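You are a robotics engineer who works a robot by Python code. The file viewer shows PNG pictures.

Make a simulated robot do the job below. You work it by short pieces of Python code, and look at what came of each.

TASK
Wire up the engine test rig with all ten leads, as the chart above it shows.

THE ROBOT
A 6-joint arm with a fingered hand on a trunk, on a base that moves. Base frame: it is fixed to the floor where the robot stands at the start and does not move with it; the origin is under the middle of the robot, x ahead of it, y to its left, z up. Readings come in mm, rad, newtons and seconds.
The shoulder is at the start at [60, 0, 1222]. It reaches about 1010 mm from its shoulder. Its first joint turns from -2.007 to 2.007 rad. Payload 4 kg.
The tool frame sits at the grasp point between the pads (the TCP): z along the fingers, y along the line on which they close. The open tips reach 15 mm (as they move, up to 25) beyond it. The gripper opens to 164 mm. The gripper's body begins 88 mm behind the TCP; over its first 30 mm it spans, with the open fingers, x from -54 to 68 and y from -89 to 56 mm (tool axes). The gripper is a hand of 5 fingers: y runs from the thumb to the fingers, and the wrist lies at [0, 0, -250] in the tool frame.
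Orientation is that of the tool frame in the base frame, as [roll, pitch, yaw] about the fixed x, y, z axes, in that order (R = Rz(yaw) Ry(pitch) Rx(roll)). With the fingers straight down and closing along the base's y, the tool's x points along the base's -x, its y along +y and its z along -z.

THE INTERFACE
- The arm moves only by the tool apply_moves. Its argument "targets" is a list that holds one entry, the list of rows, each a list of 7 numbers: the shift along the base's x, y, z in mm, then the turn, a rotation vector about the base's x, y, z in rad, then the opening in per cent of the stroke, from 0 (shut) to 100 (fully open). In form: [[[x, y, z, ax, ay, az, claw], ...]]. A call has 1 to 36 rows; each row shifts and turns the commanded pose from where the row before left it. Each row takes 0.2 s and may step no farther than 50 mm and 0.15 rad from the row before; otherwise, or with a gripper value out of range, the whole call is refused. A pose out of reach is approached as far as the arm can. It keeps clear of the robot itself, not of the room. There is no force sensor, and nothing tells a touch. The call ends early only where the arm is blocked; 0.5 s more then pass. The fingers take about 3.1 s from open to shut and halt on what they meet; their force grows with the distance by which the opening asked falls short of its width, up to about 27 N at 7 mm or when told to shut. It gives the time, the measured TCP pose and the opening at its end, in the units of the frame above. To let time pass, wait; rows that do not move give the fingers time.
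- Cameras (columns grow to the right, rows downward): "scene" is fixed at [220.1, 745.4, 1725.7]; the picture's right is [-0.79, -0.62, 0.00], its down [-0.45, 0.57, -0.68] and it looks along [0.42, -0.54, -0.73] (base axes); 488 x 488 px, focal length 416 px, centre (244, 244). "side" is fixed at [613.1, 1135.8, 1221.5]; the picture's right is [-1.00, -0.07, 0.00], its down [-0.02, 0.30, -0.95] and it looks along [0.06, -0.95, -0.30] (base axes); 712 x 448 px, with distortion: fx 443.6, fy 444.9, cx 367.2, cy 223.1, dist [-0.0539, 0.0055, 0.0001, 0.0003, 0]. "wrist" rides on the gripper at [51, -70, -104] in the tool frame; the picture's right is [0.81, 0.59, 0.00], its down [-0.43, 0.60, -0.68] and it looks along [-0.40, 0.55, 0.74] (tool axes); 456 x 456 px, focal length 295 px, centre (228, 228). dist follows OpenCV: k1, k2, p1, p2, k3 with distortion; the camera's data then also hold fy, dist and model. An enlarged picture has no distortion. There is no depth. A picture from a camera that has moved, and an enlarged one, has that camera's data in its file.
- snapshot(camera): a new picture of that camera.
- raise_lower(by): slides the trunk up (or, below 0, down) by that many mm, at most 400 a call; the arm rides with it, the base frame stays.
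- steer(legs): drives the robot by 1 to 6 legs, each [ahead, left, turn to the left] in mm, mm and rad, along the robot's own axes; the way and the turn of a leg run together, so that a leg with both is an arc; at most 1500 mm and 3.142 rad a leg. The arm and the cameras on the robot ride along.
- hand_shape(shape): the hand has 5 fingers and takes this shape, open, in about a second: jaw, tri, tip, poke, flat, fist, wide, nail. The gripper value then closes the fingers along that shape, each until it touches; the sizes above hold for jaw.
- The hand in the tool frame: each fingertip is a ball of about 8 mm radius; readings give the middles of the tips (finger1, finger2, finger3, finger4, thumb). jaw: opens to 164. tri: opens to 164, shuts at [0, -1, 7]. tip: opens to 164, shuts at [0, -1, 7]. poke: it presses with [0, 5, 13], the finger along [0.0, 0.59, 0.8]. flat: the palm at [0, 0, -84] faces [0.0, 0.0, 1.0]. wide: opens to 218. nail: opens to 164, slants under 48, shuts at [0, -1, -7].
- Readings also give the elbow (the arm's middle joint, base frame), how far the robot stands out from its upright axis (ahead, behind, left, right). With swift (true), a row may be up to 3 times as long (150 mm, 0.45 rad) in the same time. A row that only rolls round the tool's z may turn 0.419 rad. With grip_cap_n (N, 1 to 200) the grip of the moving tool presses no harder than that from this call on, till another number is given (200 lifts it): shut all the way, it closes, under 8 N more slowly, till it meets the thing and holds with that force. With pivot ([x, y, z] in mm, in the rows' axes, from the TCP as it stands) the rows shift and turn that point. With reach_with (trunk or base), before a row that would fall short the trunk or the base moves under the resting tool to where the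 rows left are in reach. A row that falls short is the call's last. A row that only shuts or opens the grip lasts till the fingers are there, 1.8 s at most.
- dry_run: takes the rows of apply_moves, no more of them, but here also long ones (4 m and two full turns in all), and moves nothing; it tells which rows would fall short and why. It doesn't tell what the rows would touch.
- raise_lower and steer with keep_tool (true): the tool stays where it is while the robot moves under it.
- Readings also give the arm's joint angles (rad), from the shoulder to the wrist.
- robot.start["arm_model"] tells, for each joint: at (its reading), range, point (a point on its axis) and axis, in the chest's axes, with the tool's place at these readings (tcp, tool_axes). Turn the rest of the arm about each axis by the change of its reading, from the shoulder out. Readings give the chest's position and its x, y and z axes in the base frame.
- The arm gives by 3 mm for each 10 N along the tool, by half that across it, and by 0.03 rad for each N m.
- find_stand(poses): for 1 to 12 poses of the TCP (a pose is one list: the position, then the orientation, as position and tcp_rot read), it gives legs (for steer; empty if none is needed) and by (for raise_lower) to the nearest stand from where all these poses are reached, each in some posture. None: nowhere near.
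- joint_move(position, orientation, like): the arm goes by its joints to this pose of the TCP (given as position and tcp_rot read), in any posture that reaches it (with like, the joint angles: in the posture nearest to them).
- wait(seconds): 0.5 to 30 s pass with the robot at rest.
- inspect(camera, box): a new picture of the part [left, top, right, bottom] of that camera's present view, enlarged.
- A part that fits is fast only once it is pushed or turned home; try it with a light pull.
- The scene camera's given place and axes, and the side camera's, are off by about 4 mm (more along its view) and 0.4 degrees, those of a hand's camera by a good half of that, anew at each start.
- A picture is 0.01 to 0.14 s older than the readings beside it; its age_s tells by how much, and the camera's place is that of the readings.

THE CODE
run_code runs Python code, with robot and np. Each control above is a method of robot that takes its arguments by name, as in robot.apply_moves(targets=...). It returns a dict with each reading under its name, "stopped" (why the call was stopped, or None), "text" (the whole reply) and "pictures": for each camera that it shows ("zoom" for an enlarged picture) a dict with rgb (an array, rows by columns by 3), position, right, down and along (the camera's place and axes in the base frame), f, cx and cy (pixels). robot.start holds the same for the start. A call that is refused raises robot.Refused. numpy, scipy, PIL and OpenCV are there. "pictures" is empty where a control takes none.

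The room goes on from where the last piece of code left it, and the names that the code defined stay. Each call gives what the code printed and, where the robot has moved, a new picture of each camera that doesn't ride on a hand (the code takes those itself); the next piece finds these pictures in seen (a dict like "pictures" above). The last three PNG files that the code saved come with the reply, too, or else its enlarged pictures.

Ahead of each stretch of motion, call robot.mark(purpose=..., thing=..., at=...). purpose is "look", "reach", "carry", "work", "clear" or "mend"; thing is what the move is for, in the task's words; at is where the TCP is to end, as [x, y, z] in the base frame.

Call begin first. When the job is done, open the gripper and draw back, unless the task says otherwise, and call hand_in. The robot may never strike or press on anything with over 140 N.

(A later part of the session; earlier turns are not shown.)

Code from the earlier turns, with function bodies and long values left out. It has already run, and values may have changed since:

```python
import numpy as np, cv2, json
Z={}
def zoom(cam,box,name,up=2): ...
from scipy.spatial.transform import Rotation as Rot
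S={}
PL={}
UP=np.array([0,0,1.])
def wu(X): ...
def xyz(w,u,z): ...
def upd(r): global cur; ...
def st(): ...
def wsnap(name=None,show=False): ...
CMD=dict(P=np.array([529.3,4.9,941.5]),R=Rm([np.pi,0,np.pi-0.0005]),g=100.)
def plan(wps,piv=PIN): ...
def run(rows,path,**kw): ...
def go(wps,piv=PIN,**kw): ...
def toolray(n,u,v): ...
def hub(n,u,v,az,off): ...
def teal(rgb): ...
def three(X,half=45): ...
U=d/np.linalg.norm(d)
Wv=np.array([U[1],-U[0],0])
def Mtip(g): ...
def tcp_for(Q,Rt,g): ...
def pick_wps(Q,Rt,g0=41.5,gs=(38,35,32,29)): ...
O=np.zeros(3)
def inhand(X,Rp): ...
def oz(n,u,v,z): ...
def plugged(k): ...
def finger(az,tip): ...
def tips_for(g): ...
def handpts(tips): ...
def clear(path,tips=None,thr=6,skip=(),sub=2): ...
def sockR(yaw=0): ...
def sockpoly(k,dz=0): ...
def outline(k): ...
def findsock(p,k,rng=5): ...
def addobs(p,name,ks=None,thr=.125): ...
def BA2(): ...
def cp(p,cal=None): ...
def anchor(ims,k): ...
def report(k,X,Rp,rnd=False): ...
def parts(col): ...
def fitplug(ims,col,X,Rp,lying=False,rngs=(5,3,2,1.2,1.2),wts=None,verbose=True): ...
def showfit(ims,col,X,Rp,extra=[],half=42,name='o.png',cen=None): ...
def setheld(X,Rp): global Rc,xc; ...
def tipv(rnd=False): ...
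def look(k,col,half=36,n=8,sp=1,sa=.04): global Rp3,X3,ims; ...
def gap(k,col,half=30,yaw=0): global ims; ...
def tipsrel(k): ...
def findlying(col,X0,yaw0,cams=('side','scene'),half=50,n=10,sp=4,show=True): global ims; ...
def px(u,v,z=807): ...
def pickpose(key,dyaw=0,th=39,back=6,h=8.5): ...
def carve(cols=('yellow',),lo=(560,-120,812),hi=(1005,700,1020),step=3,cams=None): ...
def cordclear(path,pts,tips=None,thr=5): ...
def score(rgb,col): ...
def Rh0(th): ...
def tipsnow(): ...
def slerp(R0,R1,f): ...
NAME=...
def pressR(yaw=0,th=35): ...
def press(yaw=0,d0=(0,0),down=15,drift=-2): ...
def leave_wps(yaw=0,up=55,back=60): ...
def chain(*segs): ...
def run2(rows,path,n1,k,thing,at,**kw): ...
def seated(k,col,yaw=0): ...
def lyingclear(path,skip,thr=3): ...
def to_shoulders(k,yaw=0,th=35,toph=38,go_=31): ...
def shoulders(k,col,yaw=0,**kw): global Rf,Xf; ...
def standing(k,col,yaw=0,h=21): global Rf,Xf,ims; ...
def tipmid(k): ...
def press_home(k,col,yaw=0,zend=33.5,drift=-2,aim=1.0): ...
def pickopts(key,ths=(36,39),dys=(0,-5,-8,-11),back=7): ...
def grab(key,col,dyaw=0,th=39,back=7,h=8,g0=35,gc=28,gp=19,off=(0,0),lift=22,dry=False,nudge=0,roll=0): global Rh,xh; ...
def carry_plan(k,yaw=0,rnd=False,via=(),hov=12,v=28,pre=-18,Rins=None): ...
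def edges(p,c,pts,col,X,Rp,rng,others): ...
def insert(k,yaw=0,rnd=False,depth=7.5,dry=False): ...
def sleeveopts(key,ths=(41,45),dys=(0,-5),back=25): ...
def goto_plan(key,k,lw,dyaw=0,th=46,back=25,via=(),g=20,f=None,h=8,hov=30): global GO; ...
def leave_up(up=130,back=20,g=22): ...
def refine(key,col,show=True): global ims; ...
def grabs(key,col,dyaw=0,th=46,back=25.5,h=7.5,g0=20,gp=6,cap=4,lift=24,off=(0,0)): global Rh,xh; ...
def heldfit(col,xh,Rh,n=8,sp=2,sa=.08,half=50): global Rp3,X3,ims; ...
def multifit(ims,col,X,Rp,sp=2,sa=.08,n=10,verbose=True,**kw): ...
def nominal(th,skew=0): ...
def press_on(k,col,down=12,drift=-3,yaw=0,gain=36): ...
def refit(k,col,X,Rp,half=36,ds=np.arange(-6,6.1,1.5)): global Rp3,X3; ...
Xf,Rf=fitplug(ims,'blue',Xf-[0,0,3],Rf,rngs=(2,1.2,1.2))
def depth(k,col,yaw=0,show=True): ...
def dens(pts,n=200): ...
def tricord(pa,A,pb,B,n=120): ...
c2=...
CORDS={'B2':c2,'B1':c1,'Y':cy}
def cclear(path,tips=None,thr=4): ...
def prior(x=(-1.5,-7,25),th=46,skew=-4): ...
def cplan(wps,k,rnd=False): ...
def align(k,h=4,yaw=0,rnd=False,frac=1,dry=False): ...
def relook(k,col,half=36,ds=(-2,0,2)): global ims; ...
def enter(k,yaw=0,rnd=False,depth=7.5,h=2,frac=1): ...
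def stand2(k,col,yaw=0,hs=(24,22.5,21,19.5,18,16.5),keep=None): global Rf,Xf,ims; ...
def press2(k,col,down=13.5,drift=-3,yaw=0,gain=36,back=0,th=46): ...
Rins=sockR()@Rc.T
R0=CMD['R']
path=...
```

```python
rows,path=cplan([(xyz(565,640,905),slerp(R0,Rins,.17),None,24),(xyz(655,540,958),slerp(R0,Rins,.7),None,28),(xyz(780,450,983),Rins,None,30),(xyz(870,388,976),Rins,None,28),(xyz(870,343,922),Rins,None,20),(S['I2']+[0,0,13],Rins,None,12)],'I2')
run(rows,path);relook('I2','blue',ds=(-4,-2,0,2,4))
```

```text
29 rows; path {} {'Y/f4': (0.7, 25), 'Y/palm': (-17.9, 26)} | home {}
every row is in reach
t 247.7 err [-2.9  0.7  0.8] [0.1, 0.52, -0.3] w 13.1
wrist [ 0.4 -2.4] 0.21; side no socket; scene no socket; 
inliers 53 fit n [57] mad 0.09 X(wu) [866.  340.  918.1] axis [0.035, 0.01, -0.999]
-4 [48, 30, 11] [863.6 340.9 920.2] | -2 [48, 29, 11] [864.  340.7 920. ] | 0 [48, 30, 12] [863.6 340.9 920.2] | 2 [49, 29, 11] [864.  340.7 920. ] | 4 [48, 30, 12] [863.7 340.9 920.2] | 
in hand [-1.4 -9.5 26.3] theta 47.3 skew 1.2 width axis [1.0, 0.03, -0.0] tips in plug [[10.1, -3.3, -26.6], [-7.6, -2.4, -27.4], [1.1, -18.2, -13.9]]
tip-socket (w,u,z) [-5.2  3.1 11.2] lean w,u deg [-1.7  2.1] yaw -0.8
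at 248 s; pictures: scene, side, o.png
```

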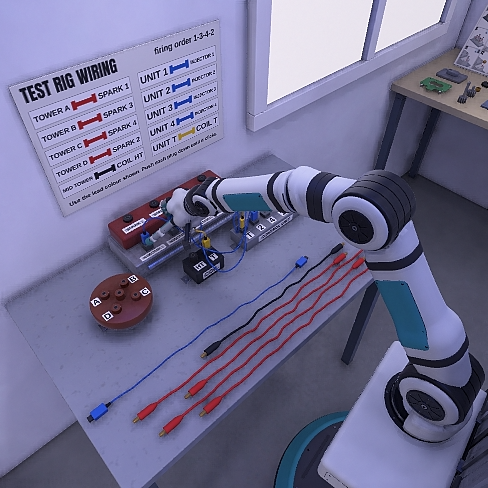

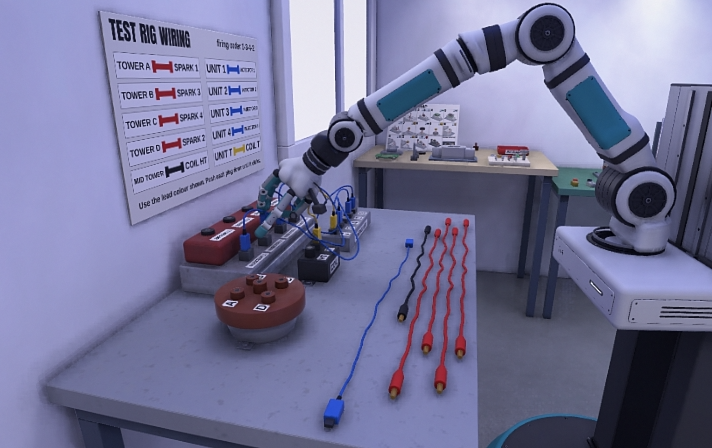

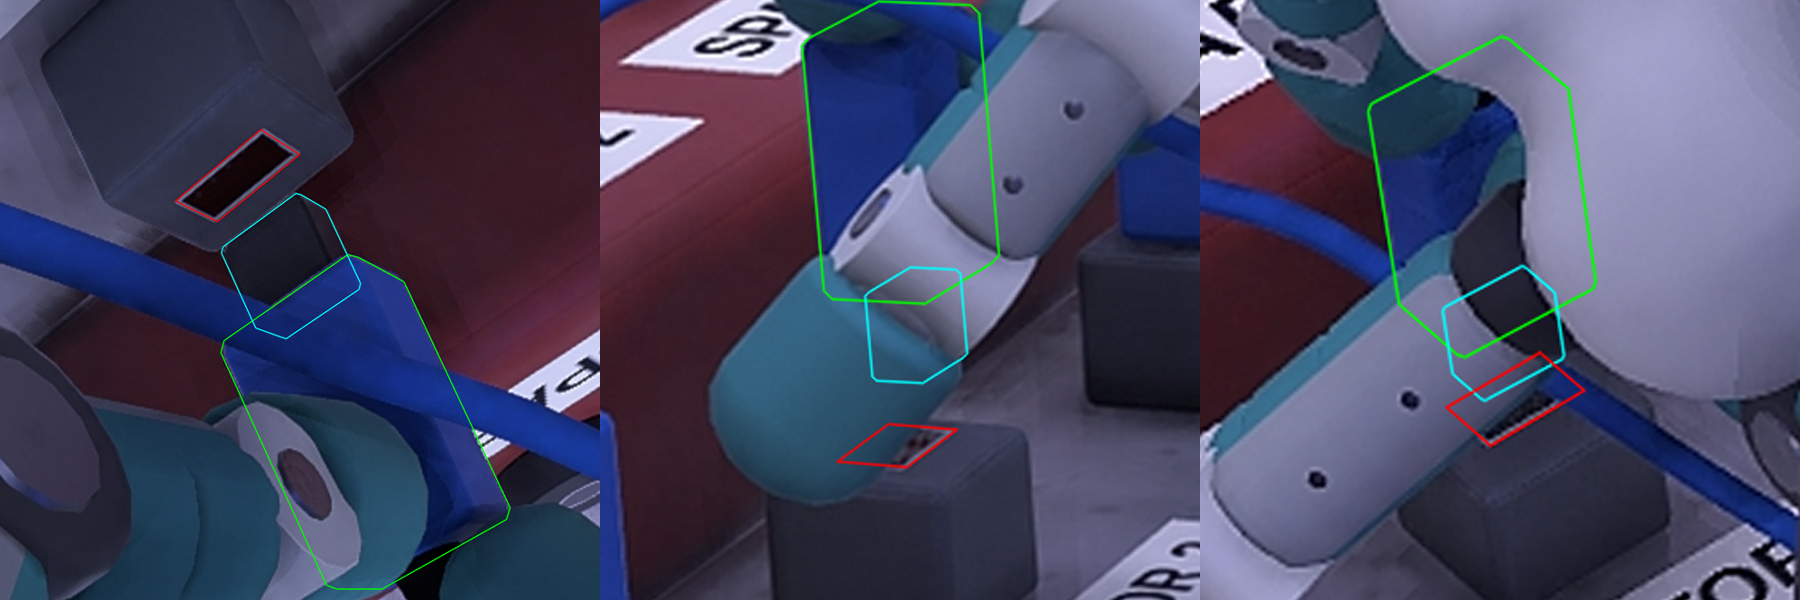

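```python
robot.mark(purpose='work',thing='push plug into '+NAME['I2'],at=(S['I2']+[0,0,35]).round(0).tolist())
align('I2');relook('I2','blue')
```

```text
clear {} home {}
t 248.9 err [-2.6  0.6  0.7] [0.29, 0.13, -0.23] w 13.1
wrist [-0.4 -1.8] 0.18; side no socket; scene no socket; 
inliers 44 fit n [46] mad 0.07 X(wu) [870.7 338.2 910.7] axis [0.04, -0.015, -0.999]
-2 [42, 37, 11] [868.  339.  912.5] | 0 [41, 35, 12] [867.8 339.1 912.6] | 2 [42, 37, 11] [868.  339.  912.5] | 
in hand [ -1.3 -10.3  26.3] theta 48.2 skew 1.4 width axis [1.0, -0.02, -0.06] tips in plug [[10.4, -2.4, -27.1], [-7.4, -2.8, -28.0], [2.4, -17.7, -14.3]]
tip-socket (w,u,z) [-0.4  0.5  3.5] lean w,u deg [-0.5  0.5] yaw 4.3
at 249 s; pictures: scene, side, o.png
```

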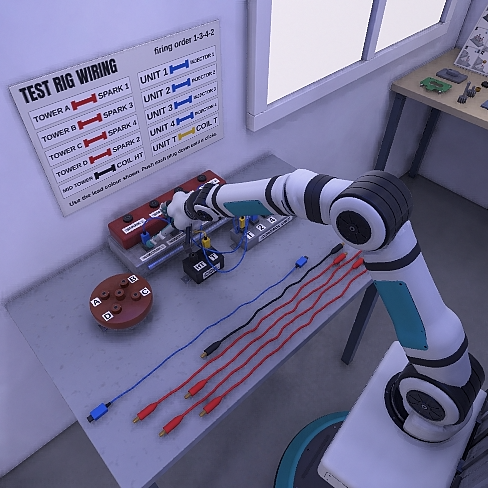

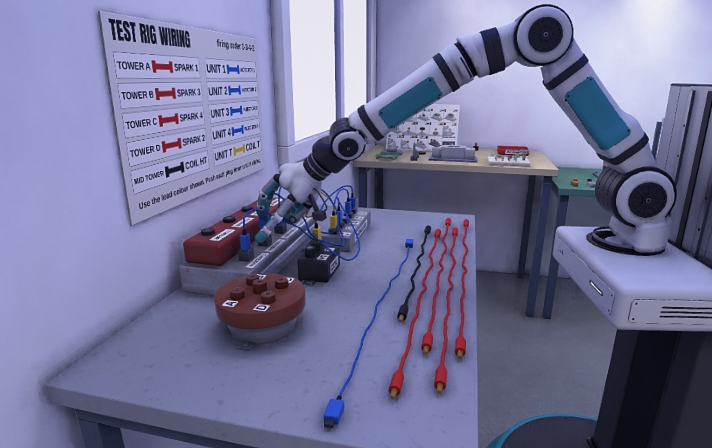

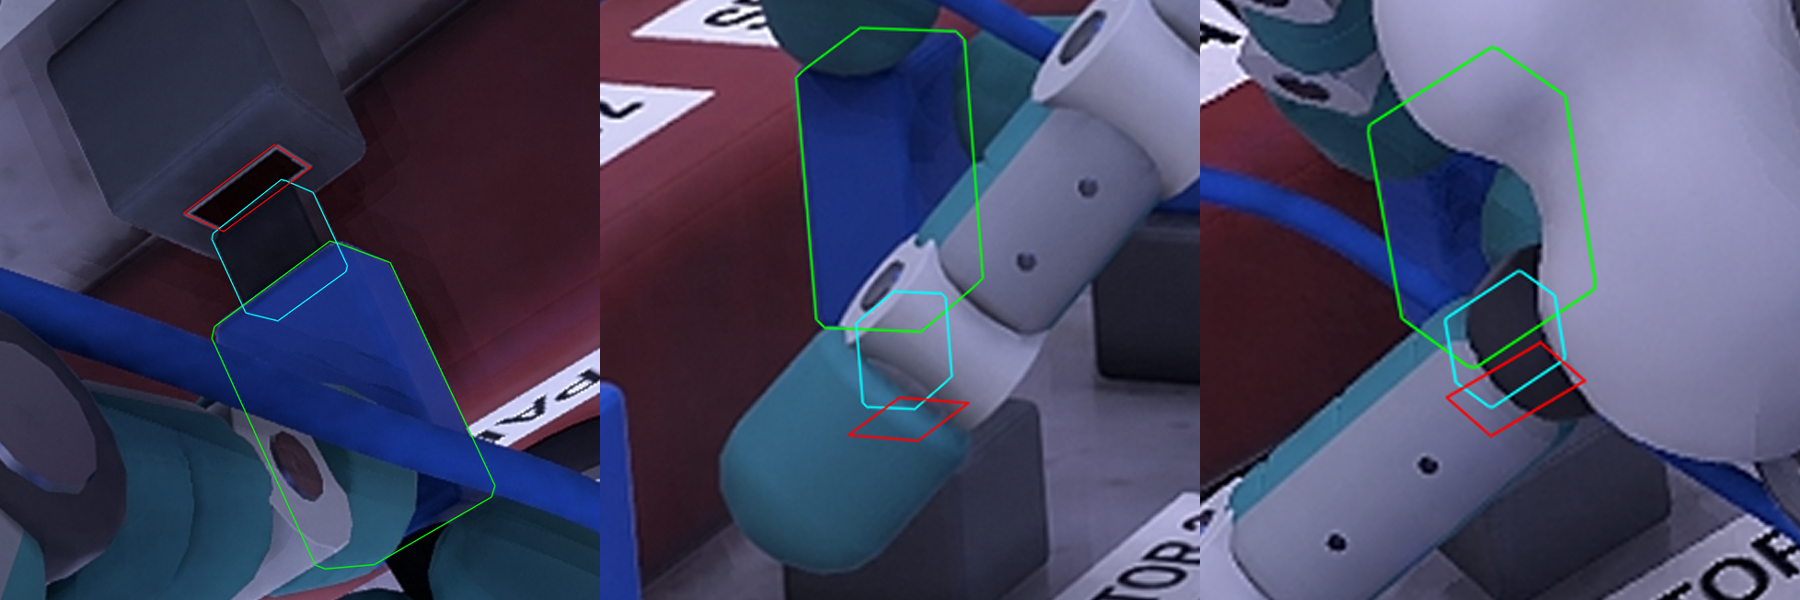

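```python
enter('I2',frac=.4);stand2('I2','blue')
```

```text
clear {}
t 250.5 err [-2.6  0.8  2.2] [-0.01, 0.27, -0.19] w 13.1
[36, 36, 1] tip-socket (w,u,z) [-0.9  1.6 -3. ] lean w,u deg [-3.7  1.3] yaw 1.6
tips rel [[-33.1, 98.2, 20.0], [-2.0, 9.9, 48.3], [-1.6, -8.3, 50.0], [-33.9, -96.0, 25.0], [-17.6, 1.4, 35.4]]
at 250 s; pictures: scene, side, o.png
```

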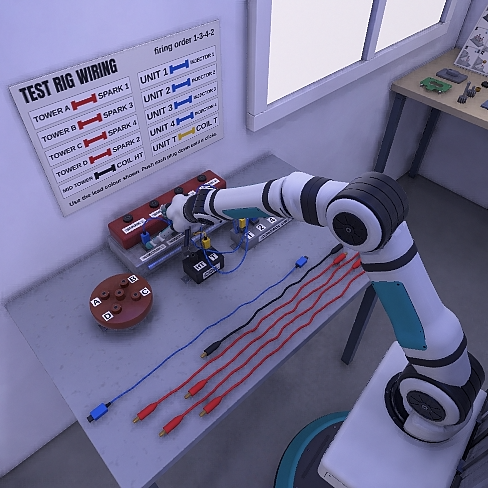

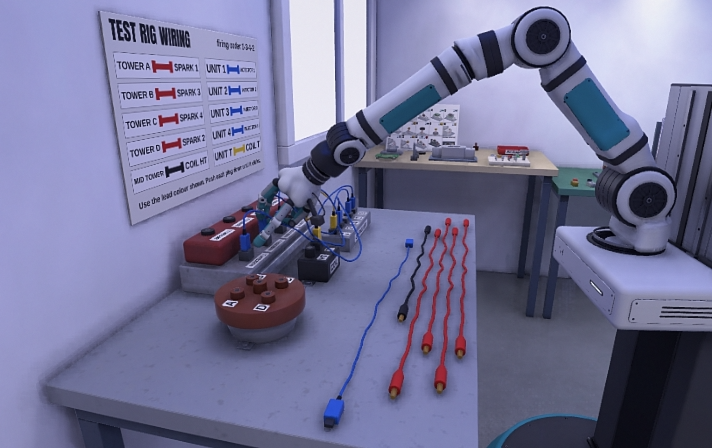

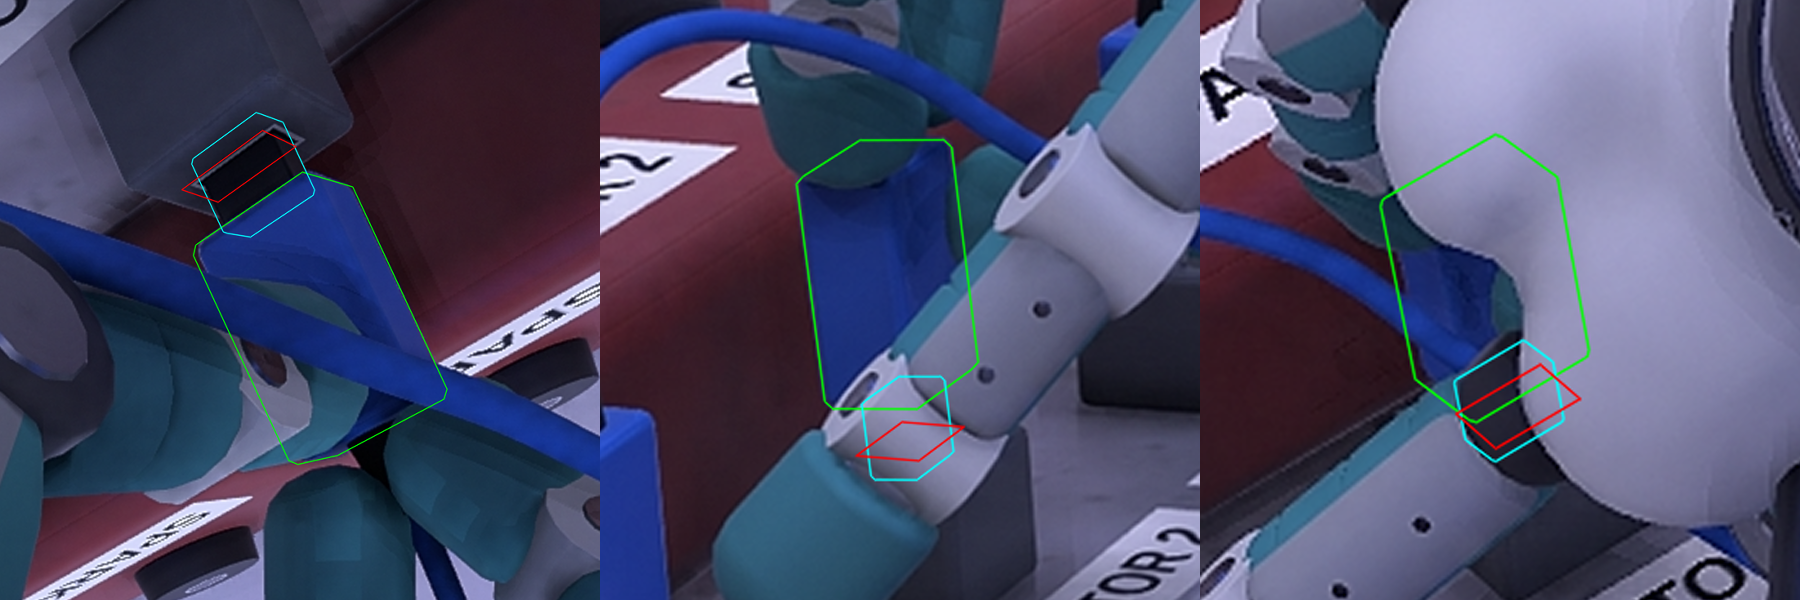

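```python
Rf=Rot.from_rotvec(np.cross(Rf[:,2],-UP)*0).as_matrix()@Rf
press2('I2','blue',down=14,drift=-3.5,gain=34)
```

```text
{}
t 252.3 err [-1.2  1.3  8.4] [-0.13, -0.41, -0.0] w 13.8
[39, 59, 9] tip-socket (w,u,z) [ 0.3 -1.1 -7.9] lean w,u deg [-3.7 -1.2] yaw 2.1
tips rel [[-37.5, 99.8, 12.0], [-2.6, 12.2, 42.6], [-2.9, -5.4, 43.5], [-37.7, -94.5, 17.0], [-21.9, 3.0, 27.5]]
at 252 s; pictures: scene, side, o.png
```

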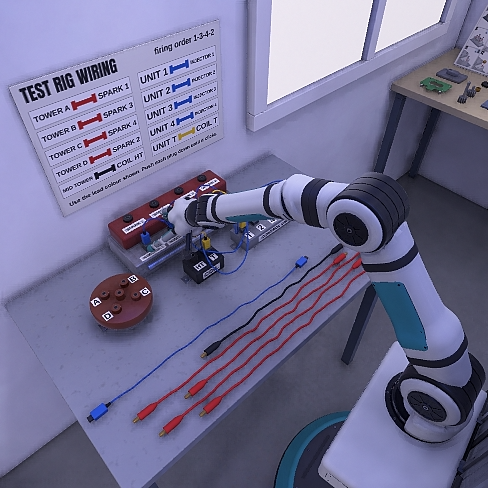

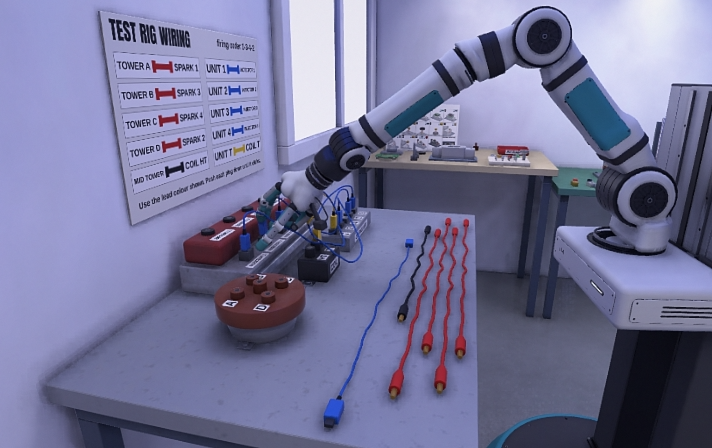

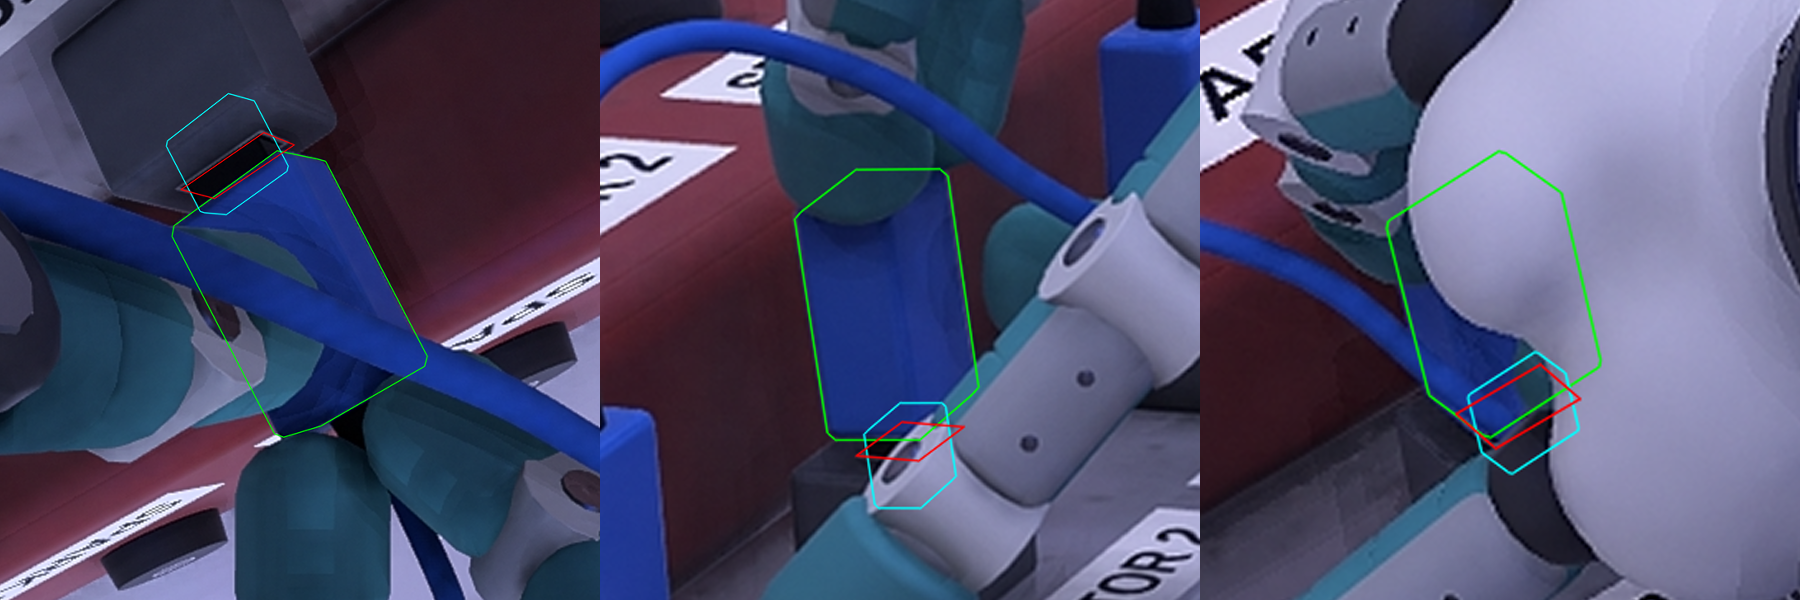

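```python
go([(CMD['P']+Rf[:,2]*[1,1,0]*45+[0,0,-2.5],None,None,1.5)],O);stand2('I2','blue')
```

```text
t 253.1 err [-0.9  0.8  7.9] [-0.01, -0.42, -0.12] w 13.8
[25, 57, 7] tip-socket (w,u,z) [ -0.5   0.8 -10.2] lean w,u deg [-0.5 -0.6] yaw 2.0
tips rel [[-39.8, 98.5, 9.2], [-4.5, 8.7, 40.7], [-5.6, -8.3, 40.5], [-40.4, -95.8, 13.8], [-24.4, 1.6, 24.5]]
at 253 s; pictures: scene, side, o.png
```

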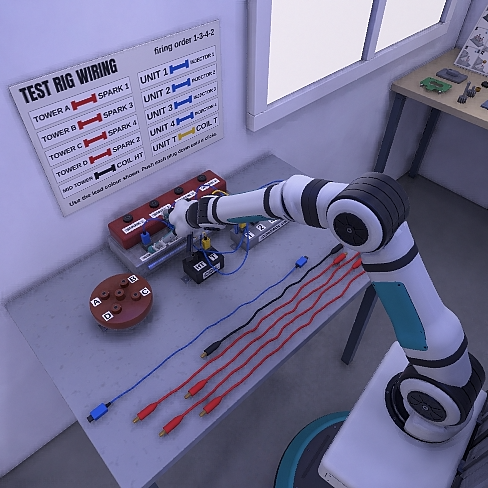

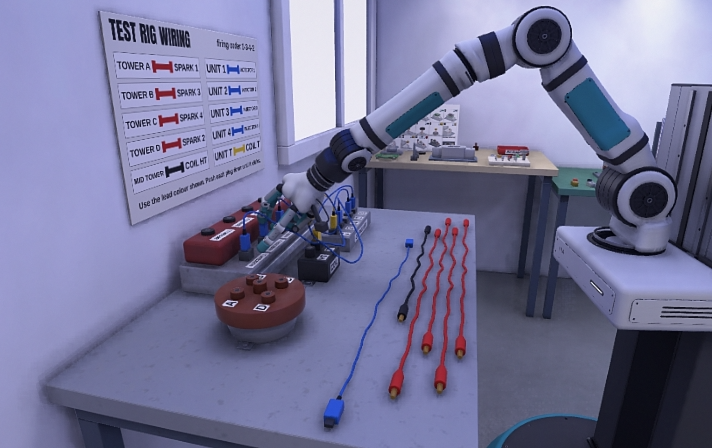

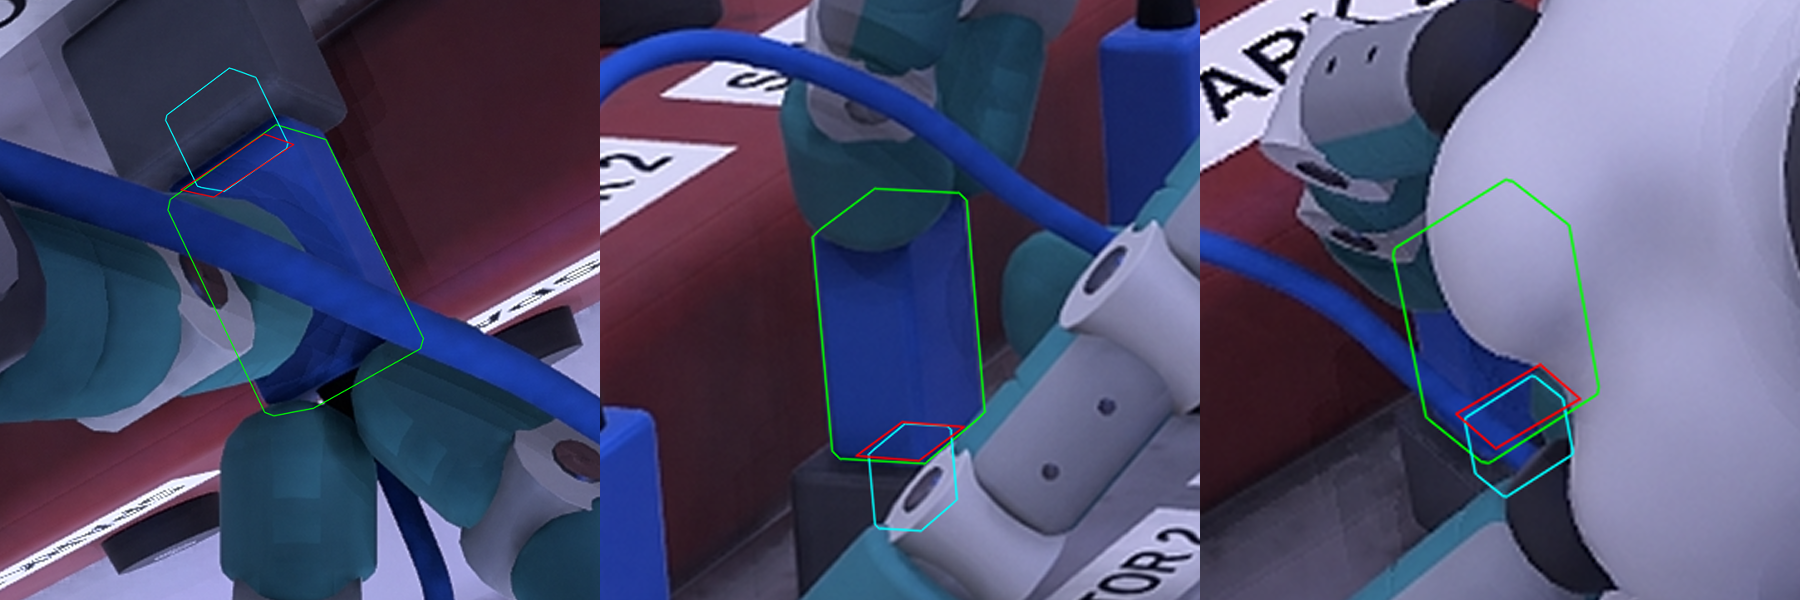

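```python
plugged('I2')
zoom('side',[225,160,385,275],'z1',up=2);zoom('scene',[135,170,265,300],'z2',up=2);wsnap('z3',True);
```

```text
at 253 s; pictures: z1.png, z2.png, z3.png
```

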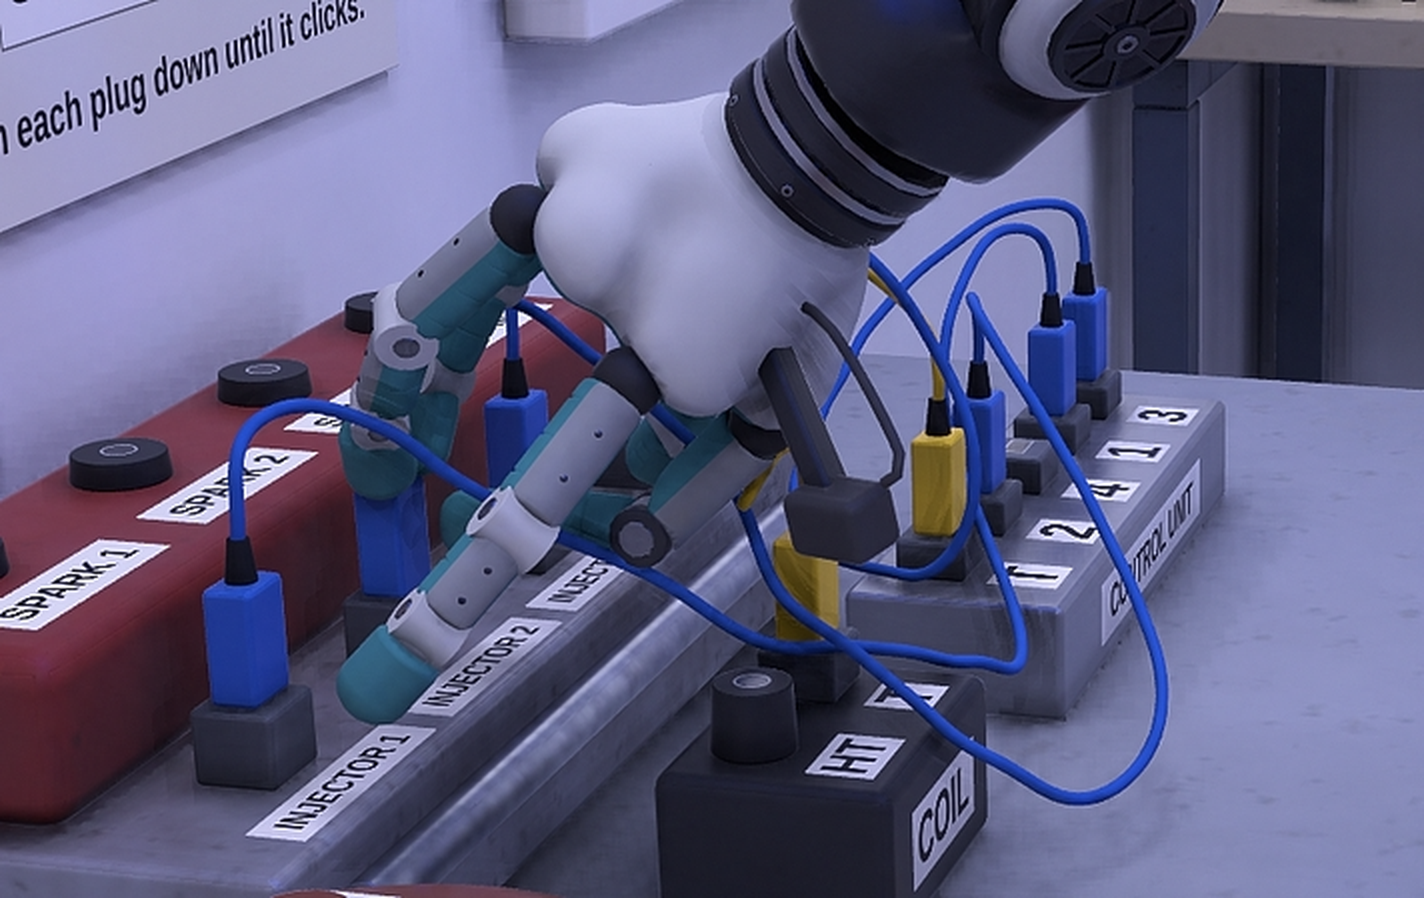

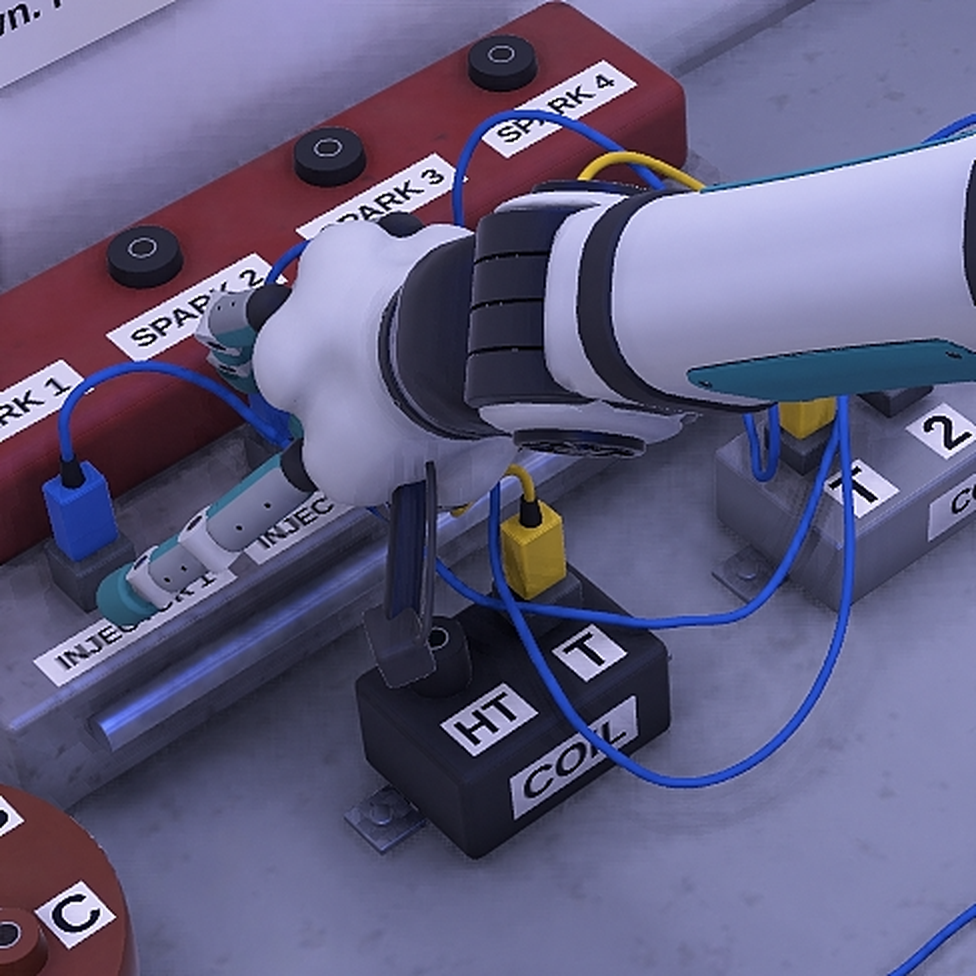

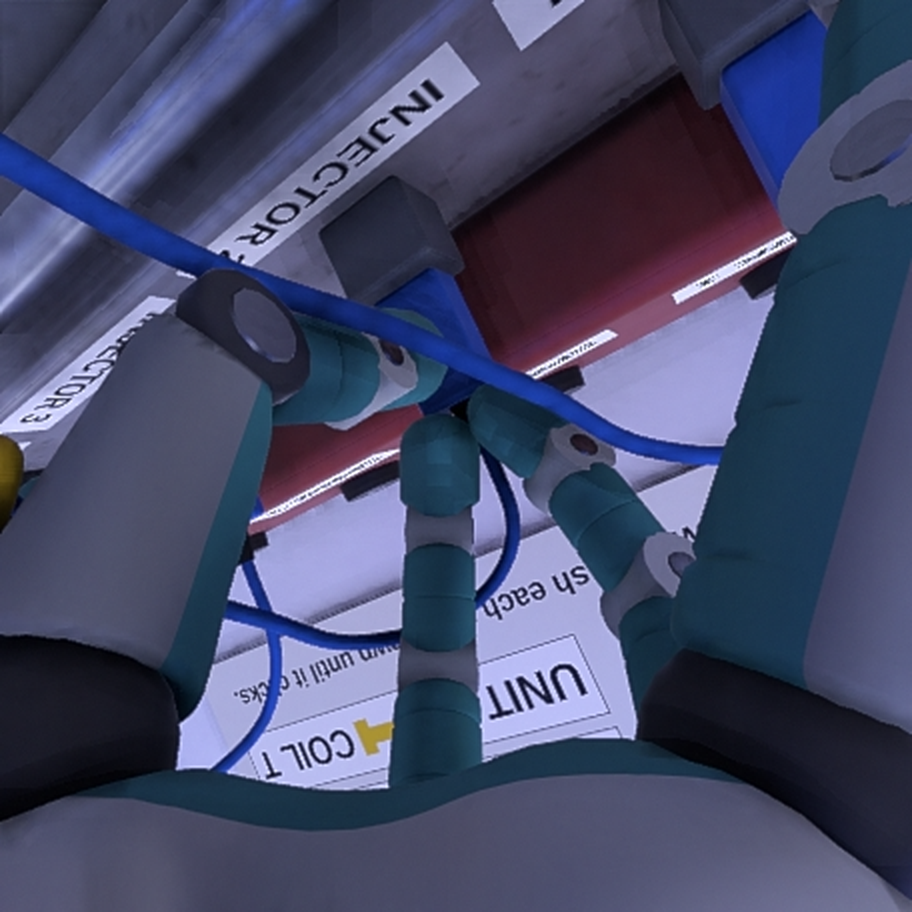

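```python
PL['B3l']=findlying('blue',PL['B3l'][0],PL['B3l'][1],show=False);print(wu(PL['B3l'][0]),np.degrees(PL['B3l'][1]))
lw=leave_up(115,15);lw[-1]=(lw[-1][0]+35*U,)+lw[-1][1:]
path=goto_plan('B3l','I2',lw,via=[xyz(770,470,1025),xyz(625,620,965)],f=[.08,.6]);print(cclear(path))
run2(*GO);refine('B3l','blue');depth('I2','blue',show=False);depth('CT','yellow',show=False);depth('I1','blue',show=False);
```

```text
inliers 205 fit n [95, 130] mad 0.19 X(wu) [576.  764.3 805.7] axis [-0.023, 0.999, 0.026]
[576.  764.3 805.7] 82.2803618583325
30 {} | pick {} {} every row is in reach
{'Y/palm': (-17.6, 0), 'Y/neck': (0.7, 0), 'B2/f5': (-7.6, 2), 'Y/f4': (-8.1, 5)}
t 255.7 err [-3.9  1.7 -0.4] [-0.07, 0.28, -0.02] w 36.5
t 260.4 err [-2.6 -0.8  0.1] [-0.09, 0.3, -0.24] w 33.7
inliers 103 fit n [103] mad 0.08 X(wu) [574.5 765.9 805.1] axis [-0.021, 1.0, -0.005]
  moved [-1.5  1.6 -0.6] 82.2 roll -3.7
fit n [81, 67] mad 0.1 X(wu) [868.1 338.7 898.4] axis [-0.001, 0.005, -1.0]
I2 tip-socket (w,u,z) [ -0.    0.1 -10.7] lean w,u deg [-0.1  0.3] yaw 2.0
fit n [55, 72] mad 0.14 X(wu) [752.3 309.6 881.9] axis [0.002, 0.0, -1.0]
CT tip-socket (w,u,z) [  0.1  -0.1 -10.7] lean w,u deg [0.1 0. ] yaw 2.5
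fit n [82, 77] mad 0.11 X(wu) [868.4 428.6 898.2] axis [-0.004, 0.012, -1.0]
I1 tip-socket (w,u,z) [ -0.    0.1 -10.7] lean w,u deg [-0.2  0.7] yaw 2.2
at 260 s; pictures: scene, side, o.png
```

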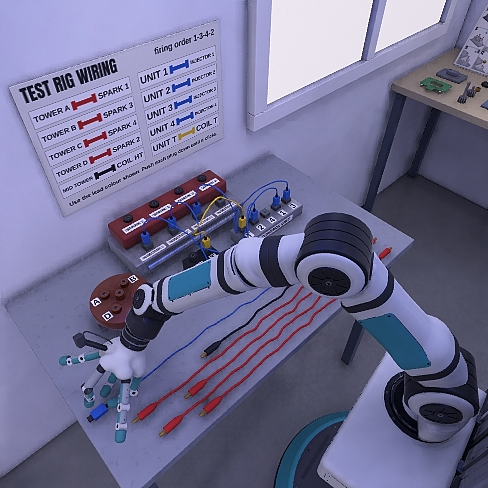

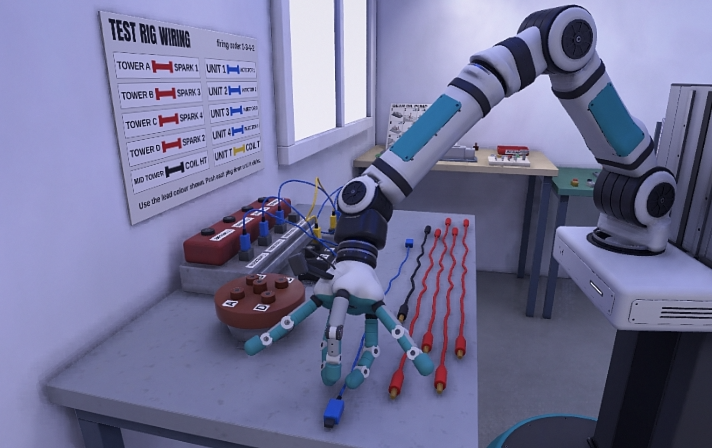

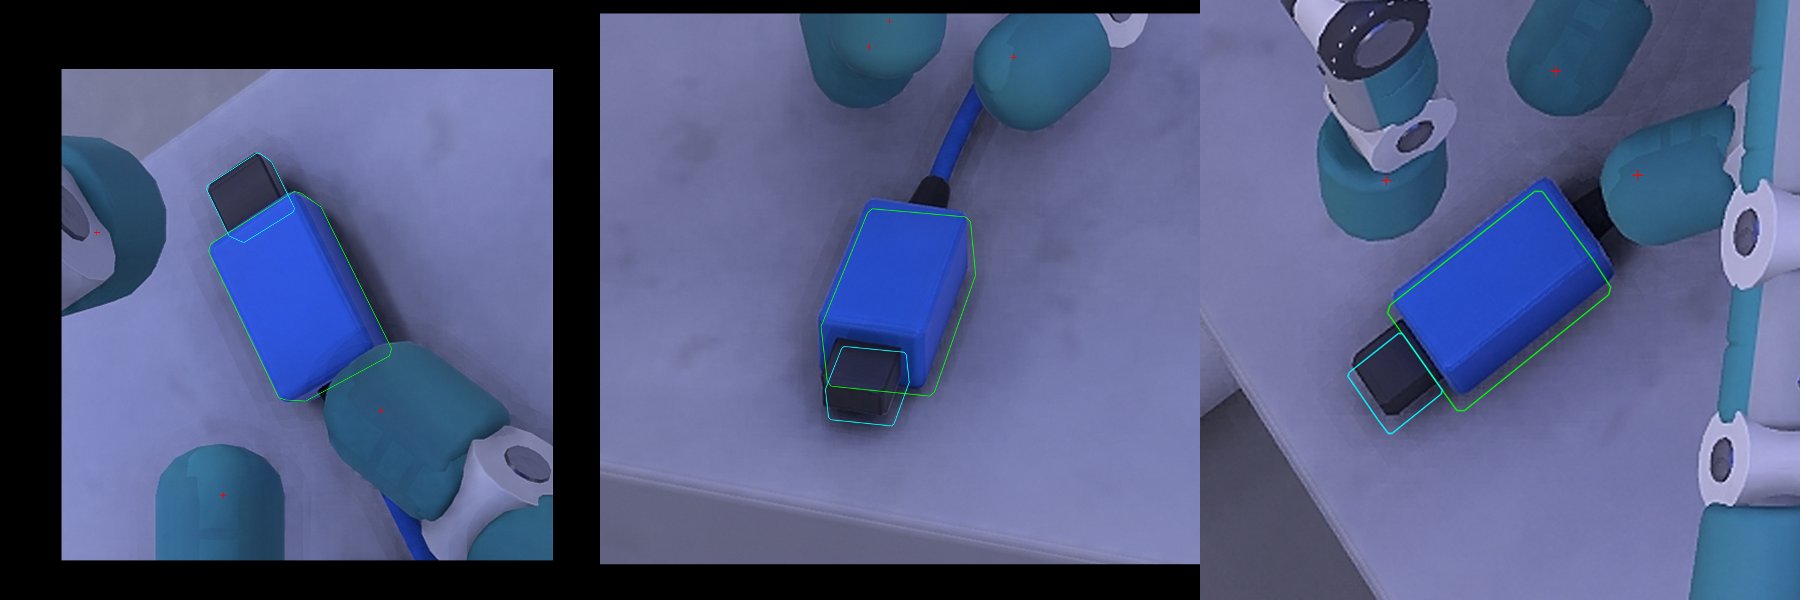

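```python
grabs('B3l','blue',h=8.5)
zoom('side',[225,150,405,263],'z1',up=2);zoom('scene',[160,160,300,300],'z2',up=2);
```

```text
clear {} {}
t 263.4 err [-2.9  0.3  0.8] [-0.09, 0.3, -0.14] w 13.4
t 264.4 err [-2.1 -1.3  1.2] [-0.09, 0.3, -0.14] w 13.4
[[98.2, -31.9, -0.3], [9.4, 10.3, 5.3], [-8.5, 10.4, 5.8], [-97.7, -31.8, -0.1], [0.1, -10.0, 3.2]]
inliers 192 fit n [52, 80, 103] mad 0.18 X(wu) [574.5 765.9 832.8] axis [0.028, 0.993, -0.115]
wrist shift [ 0.9 -2.3 -0.7]
in hand [-0.5 -6.9 25.3] theta 39.5 skew 2.7 width axis [0.99, -0.08, -0.13] tips in plug [[10.9, 2.2, -25.9], [-6.8, -0.1, -26.5], [3.7, -16.1, -15.1]]
at 264 s; pictures: scene, side, o.png, z1.png, z2.png
```

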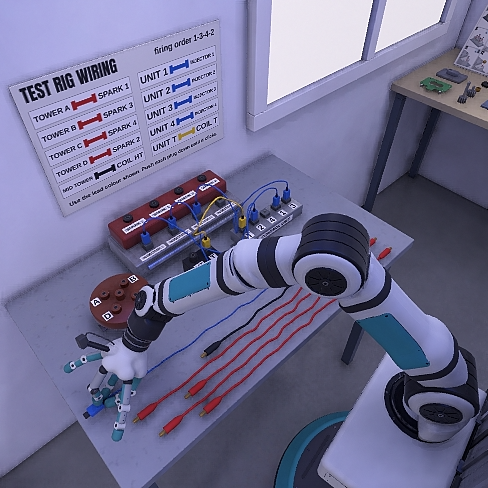

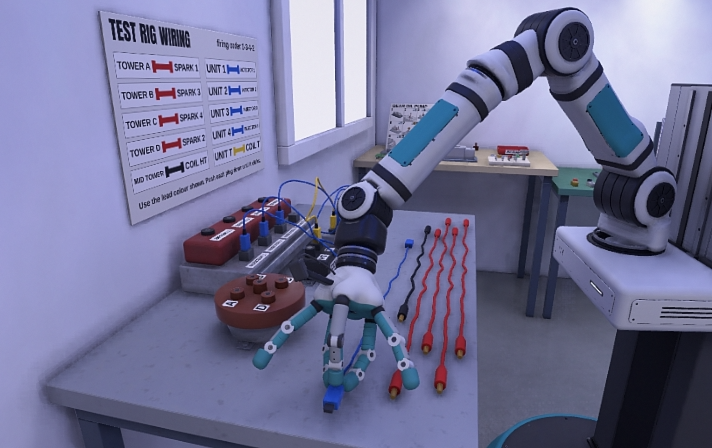

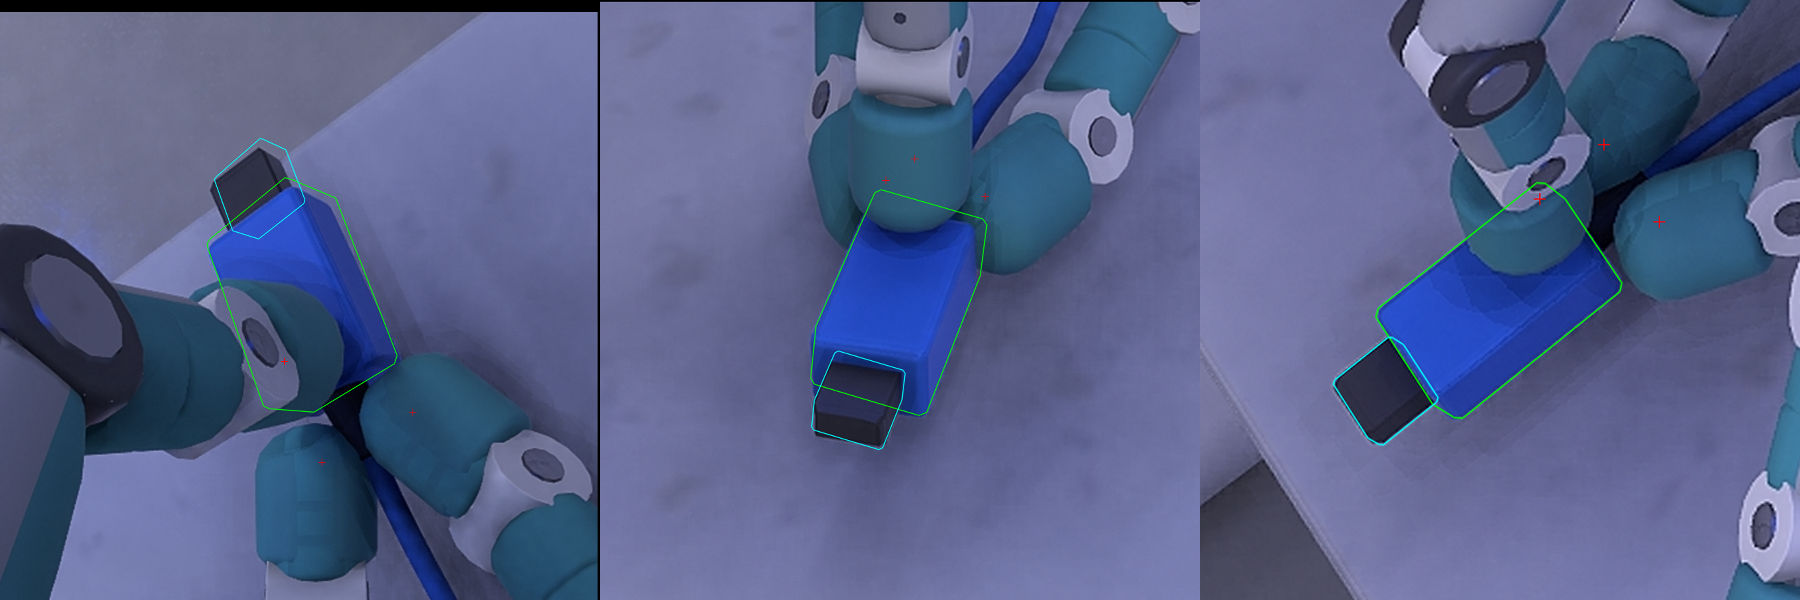

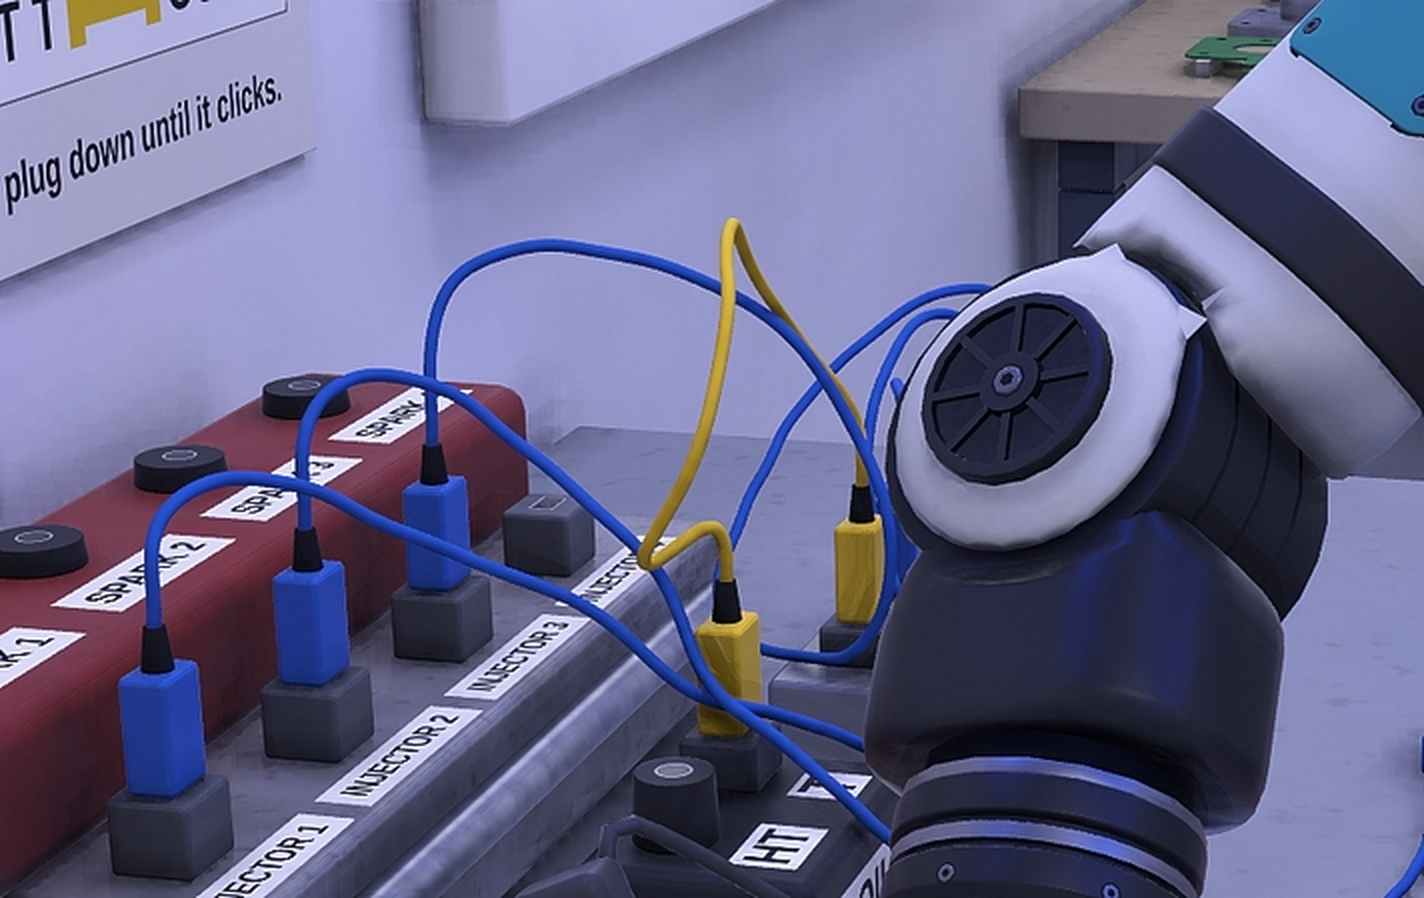

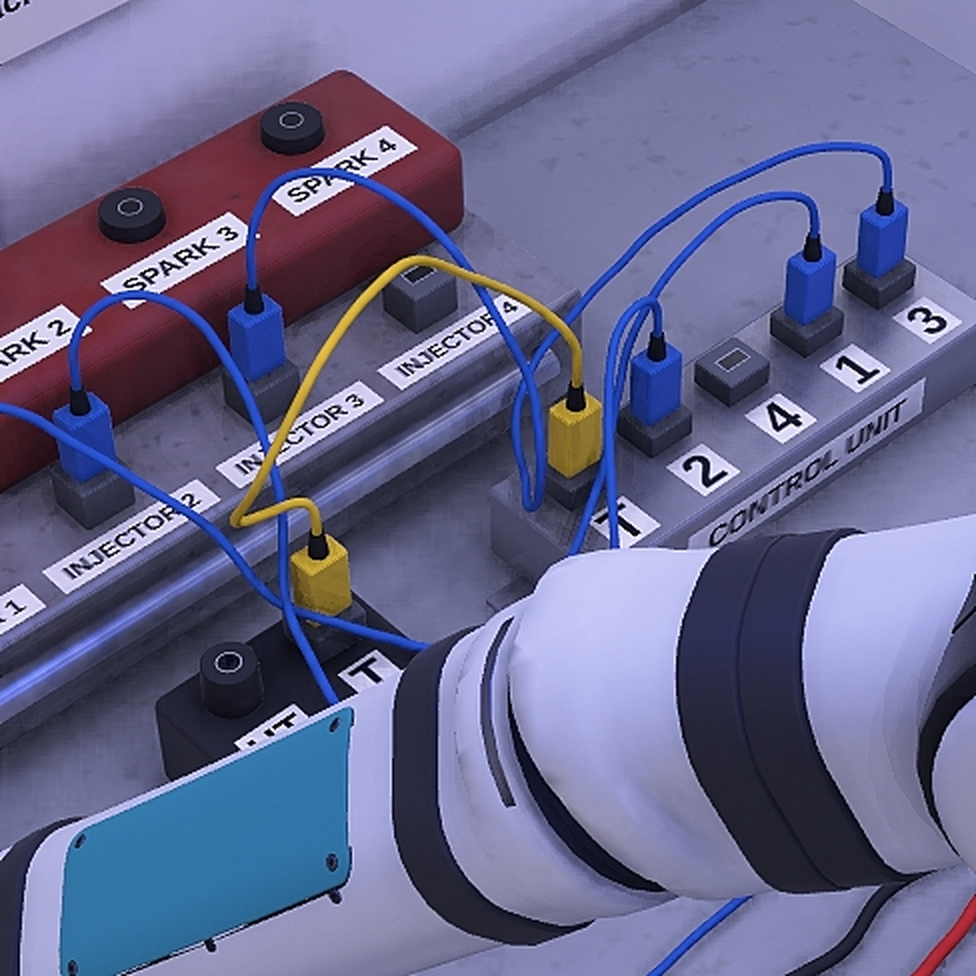

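```python
for k,c in(('z1','side'),('z2','scene')): Z[k]['cam']=c
CORDS['Y']=tricord(Z['z1'],[(726,580),(720,533),(695,528),(652,562),(672,500),(710,410),(727,290),(734,222),(760,285),(810,355),(850,410),(861,485)],Z['z2'],[(317,533),(310,505),(280,508),(240,522),(270,455),(315,360),(365,295),(415,261),(480,278),(540,305),(572,335),(577,385)])
print([wu(x).round(0).tolist() for x in CORDS['Y'][::10]])
prior((-1,-7.5,25.5),45,1);Rins=sockR()@Rc.T;R0=CMD['R']
rows,path=cplan([(xyz(580,750,905),slerp(R0,Rins,.14),None,26),(xyz(590,600,995),slerp(R0,Rins,.55),None,34),(xyz(615,400,1060),slerp(R0,Rins,.9),None,38),(xyz(675,205,1065),Rins,None,38),(xyz(780,115,1045),Rins,None,34),(xyz(870,130,1000),Rins,None,28),(xyz(872,157,925),Rins,None,22),(S['I4']+[0,0,13]+3*Wv,Rins,None,12)],'I4')
```

```text
[[752.0, 310.0, 910.0], [756.0, 315.0, 927.0], [765.0, 332.0, 923.0], [758.0, 340.0, 939.0], [749.0, 338.0, 959.0], [745.0, 332.0, 973.0], [746.0, 320.0, 987.0], [750.0, 306.0, 998.0], [755.0, 288.0, 1006.0], [763.0, 261.0, 1005.0], [770.0, 232.0, 993.0], [772.0, 203.0, 966.0], [767.0, 182.0, 945.0], [759.0, 168.0, 925.0], [755.0, 166.0, 903.0]]
39 rows; path {} {} | home {}
every row is in reach
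at 264 s; pictures: scene, side
```

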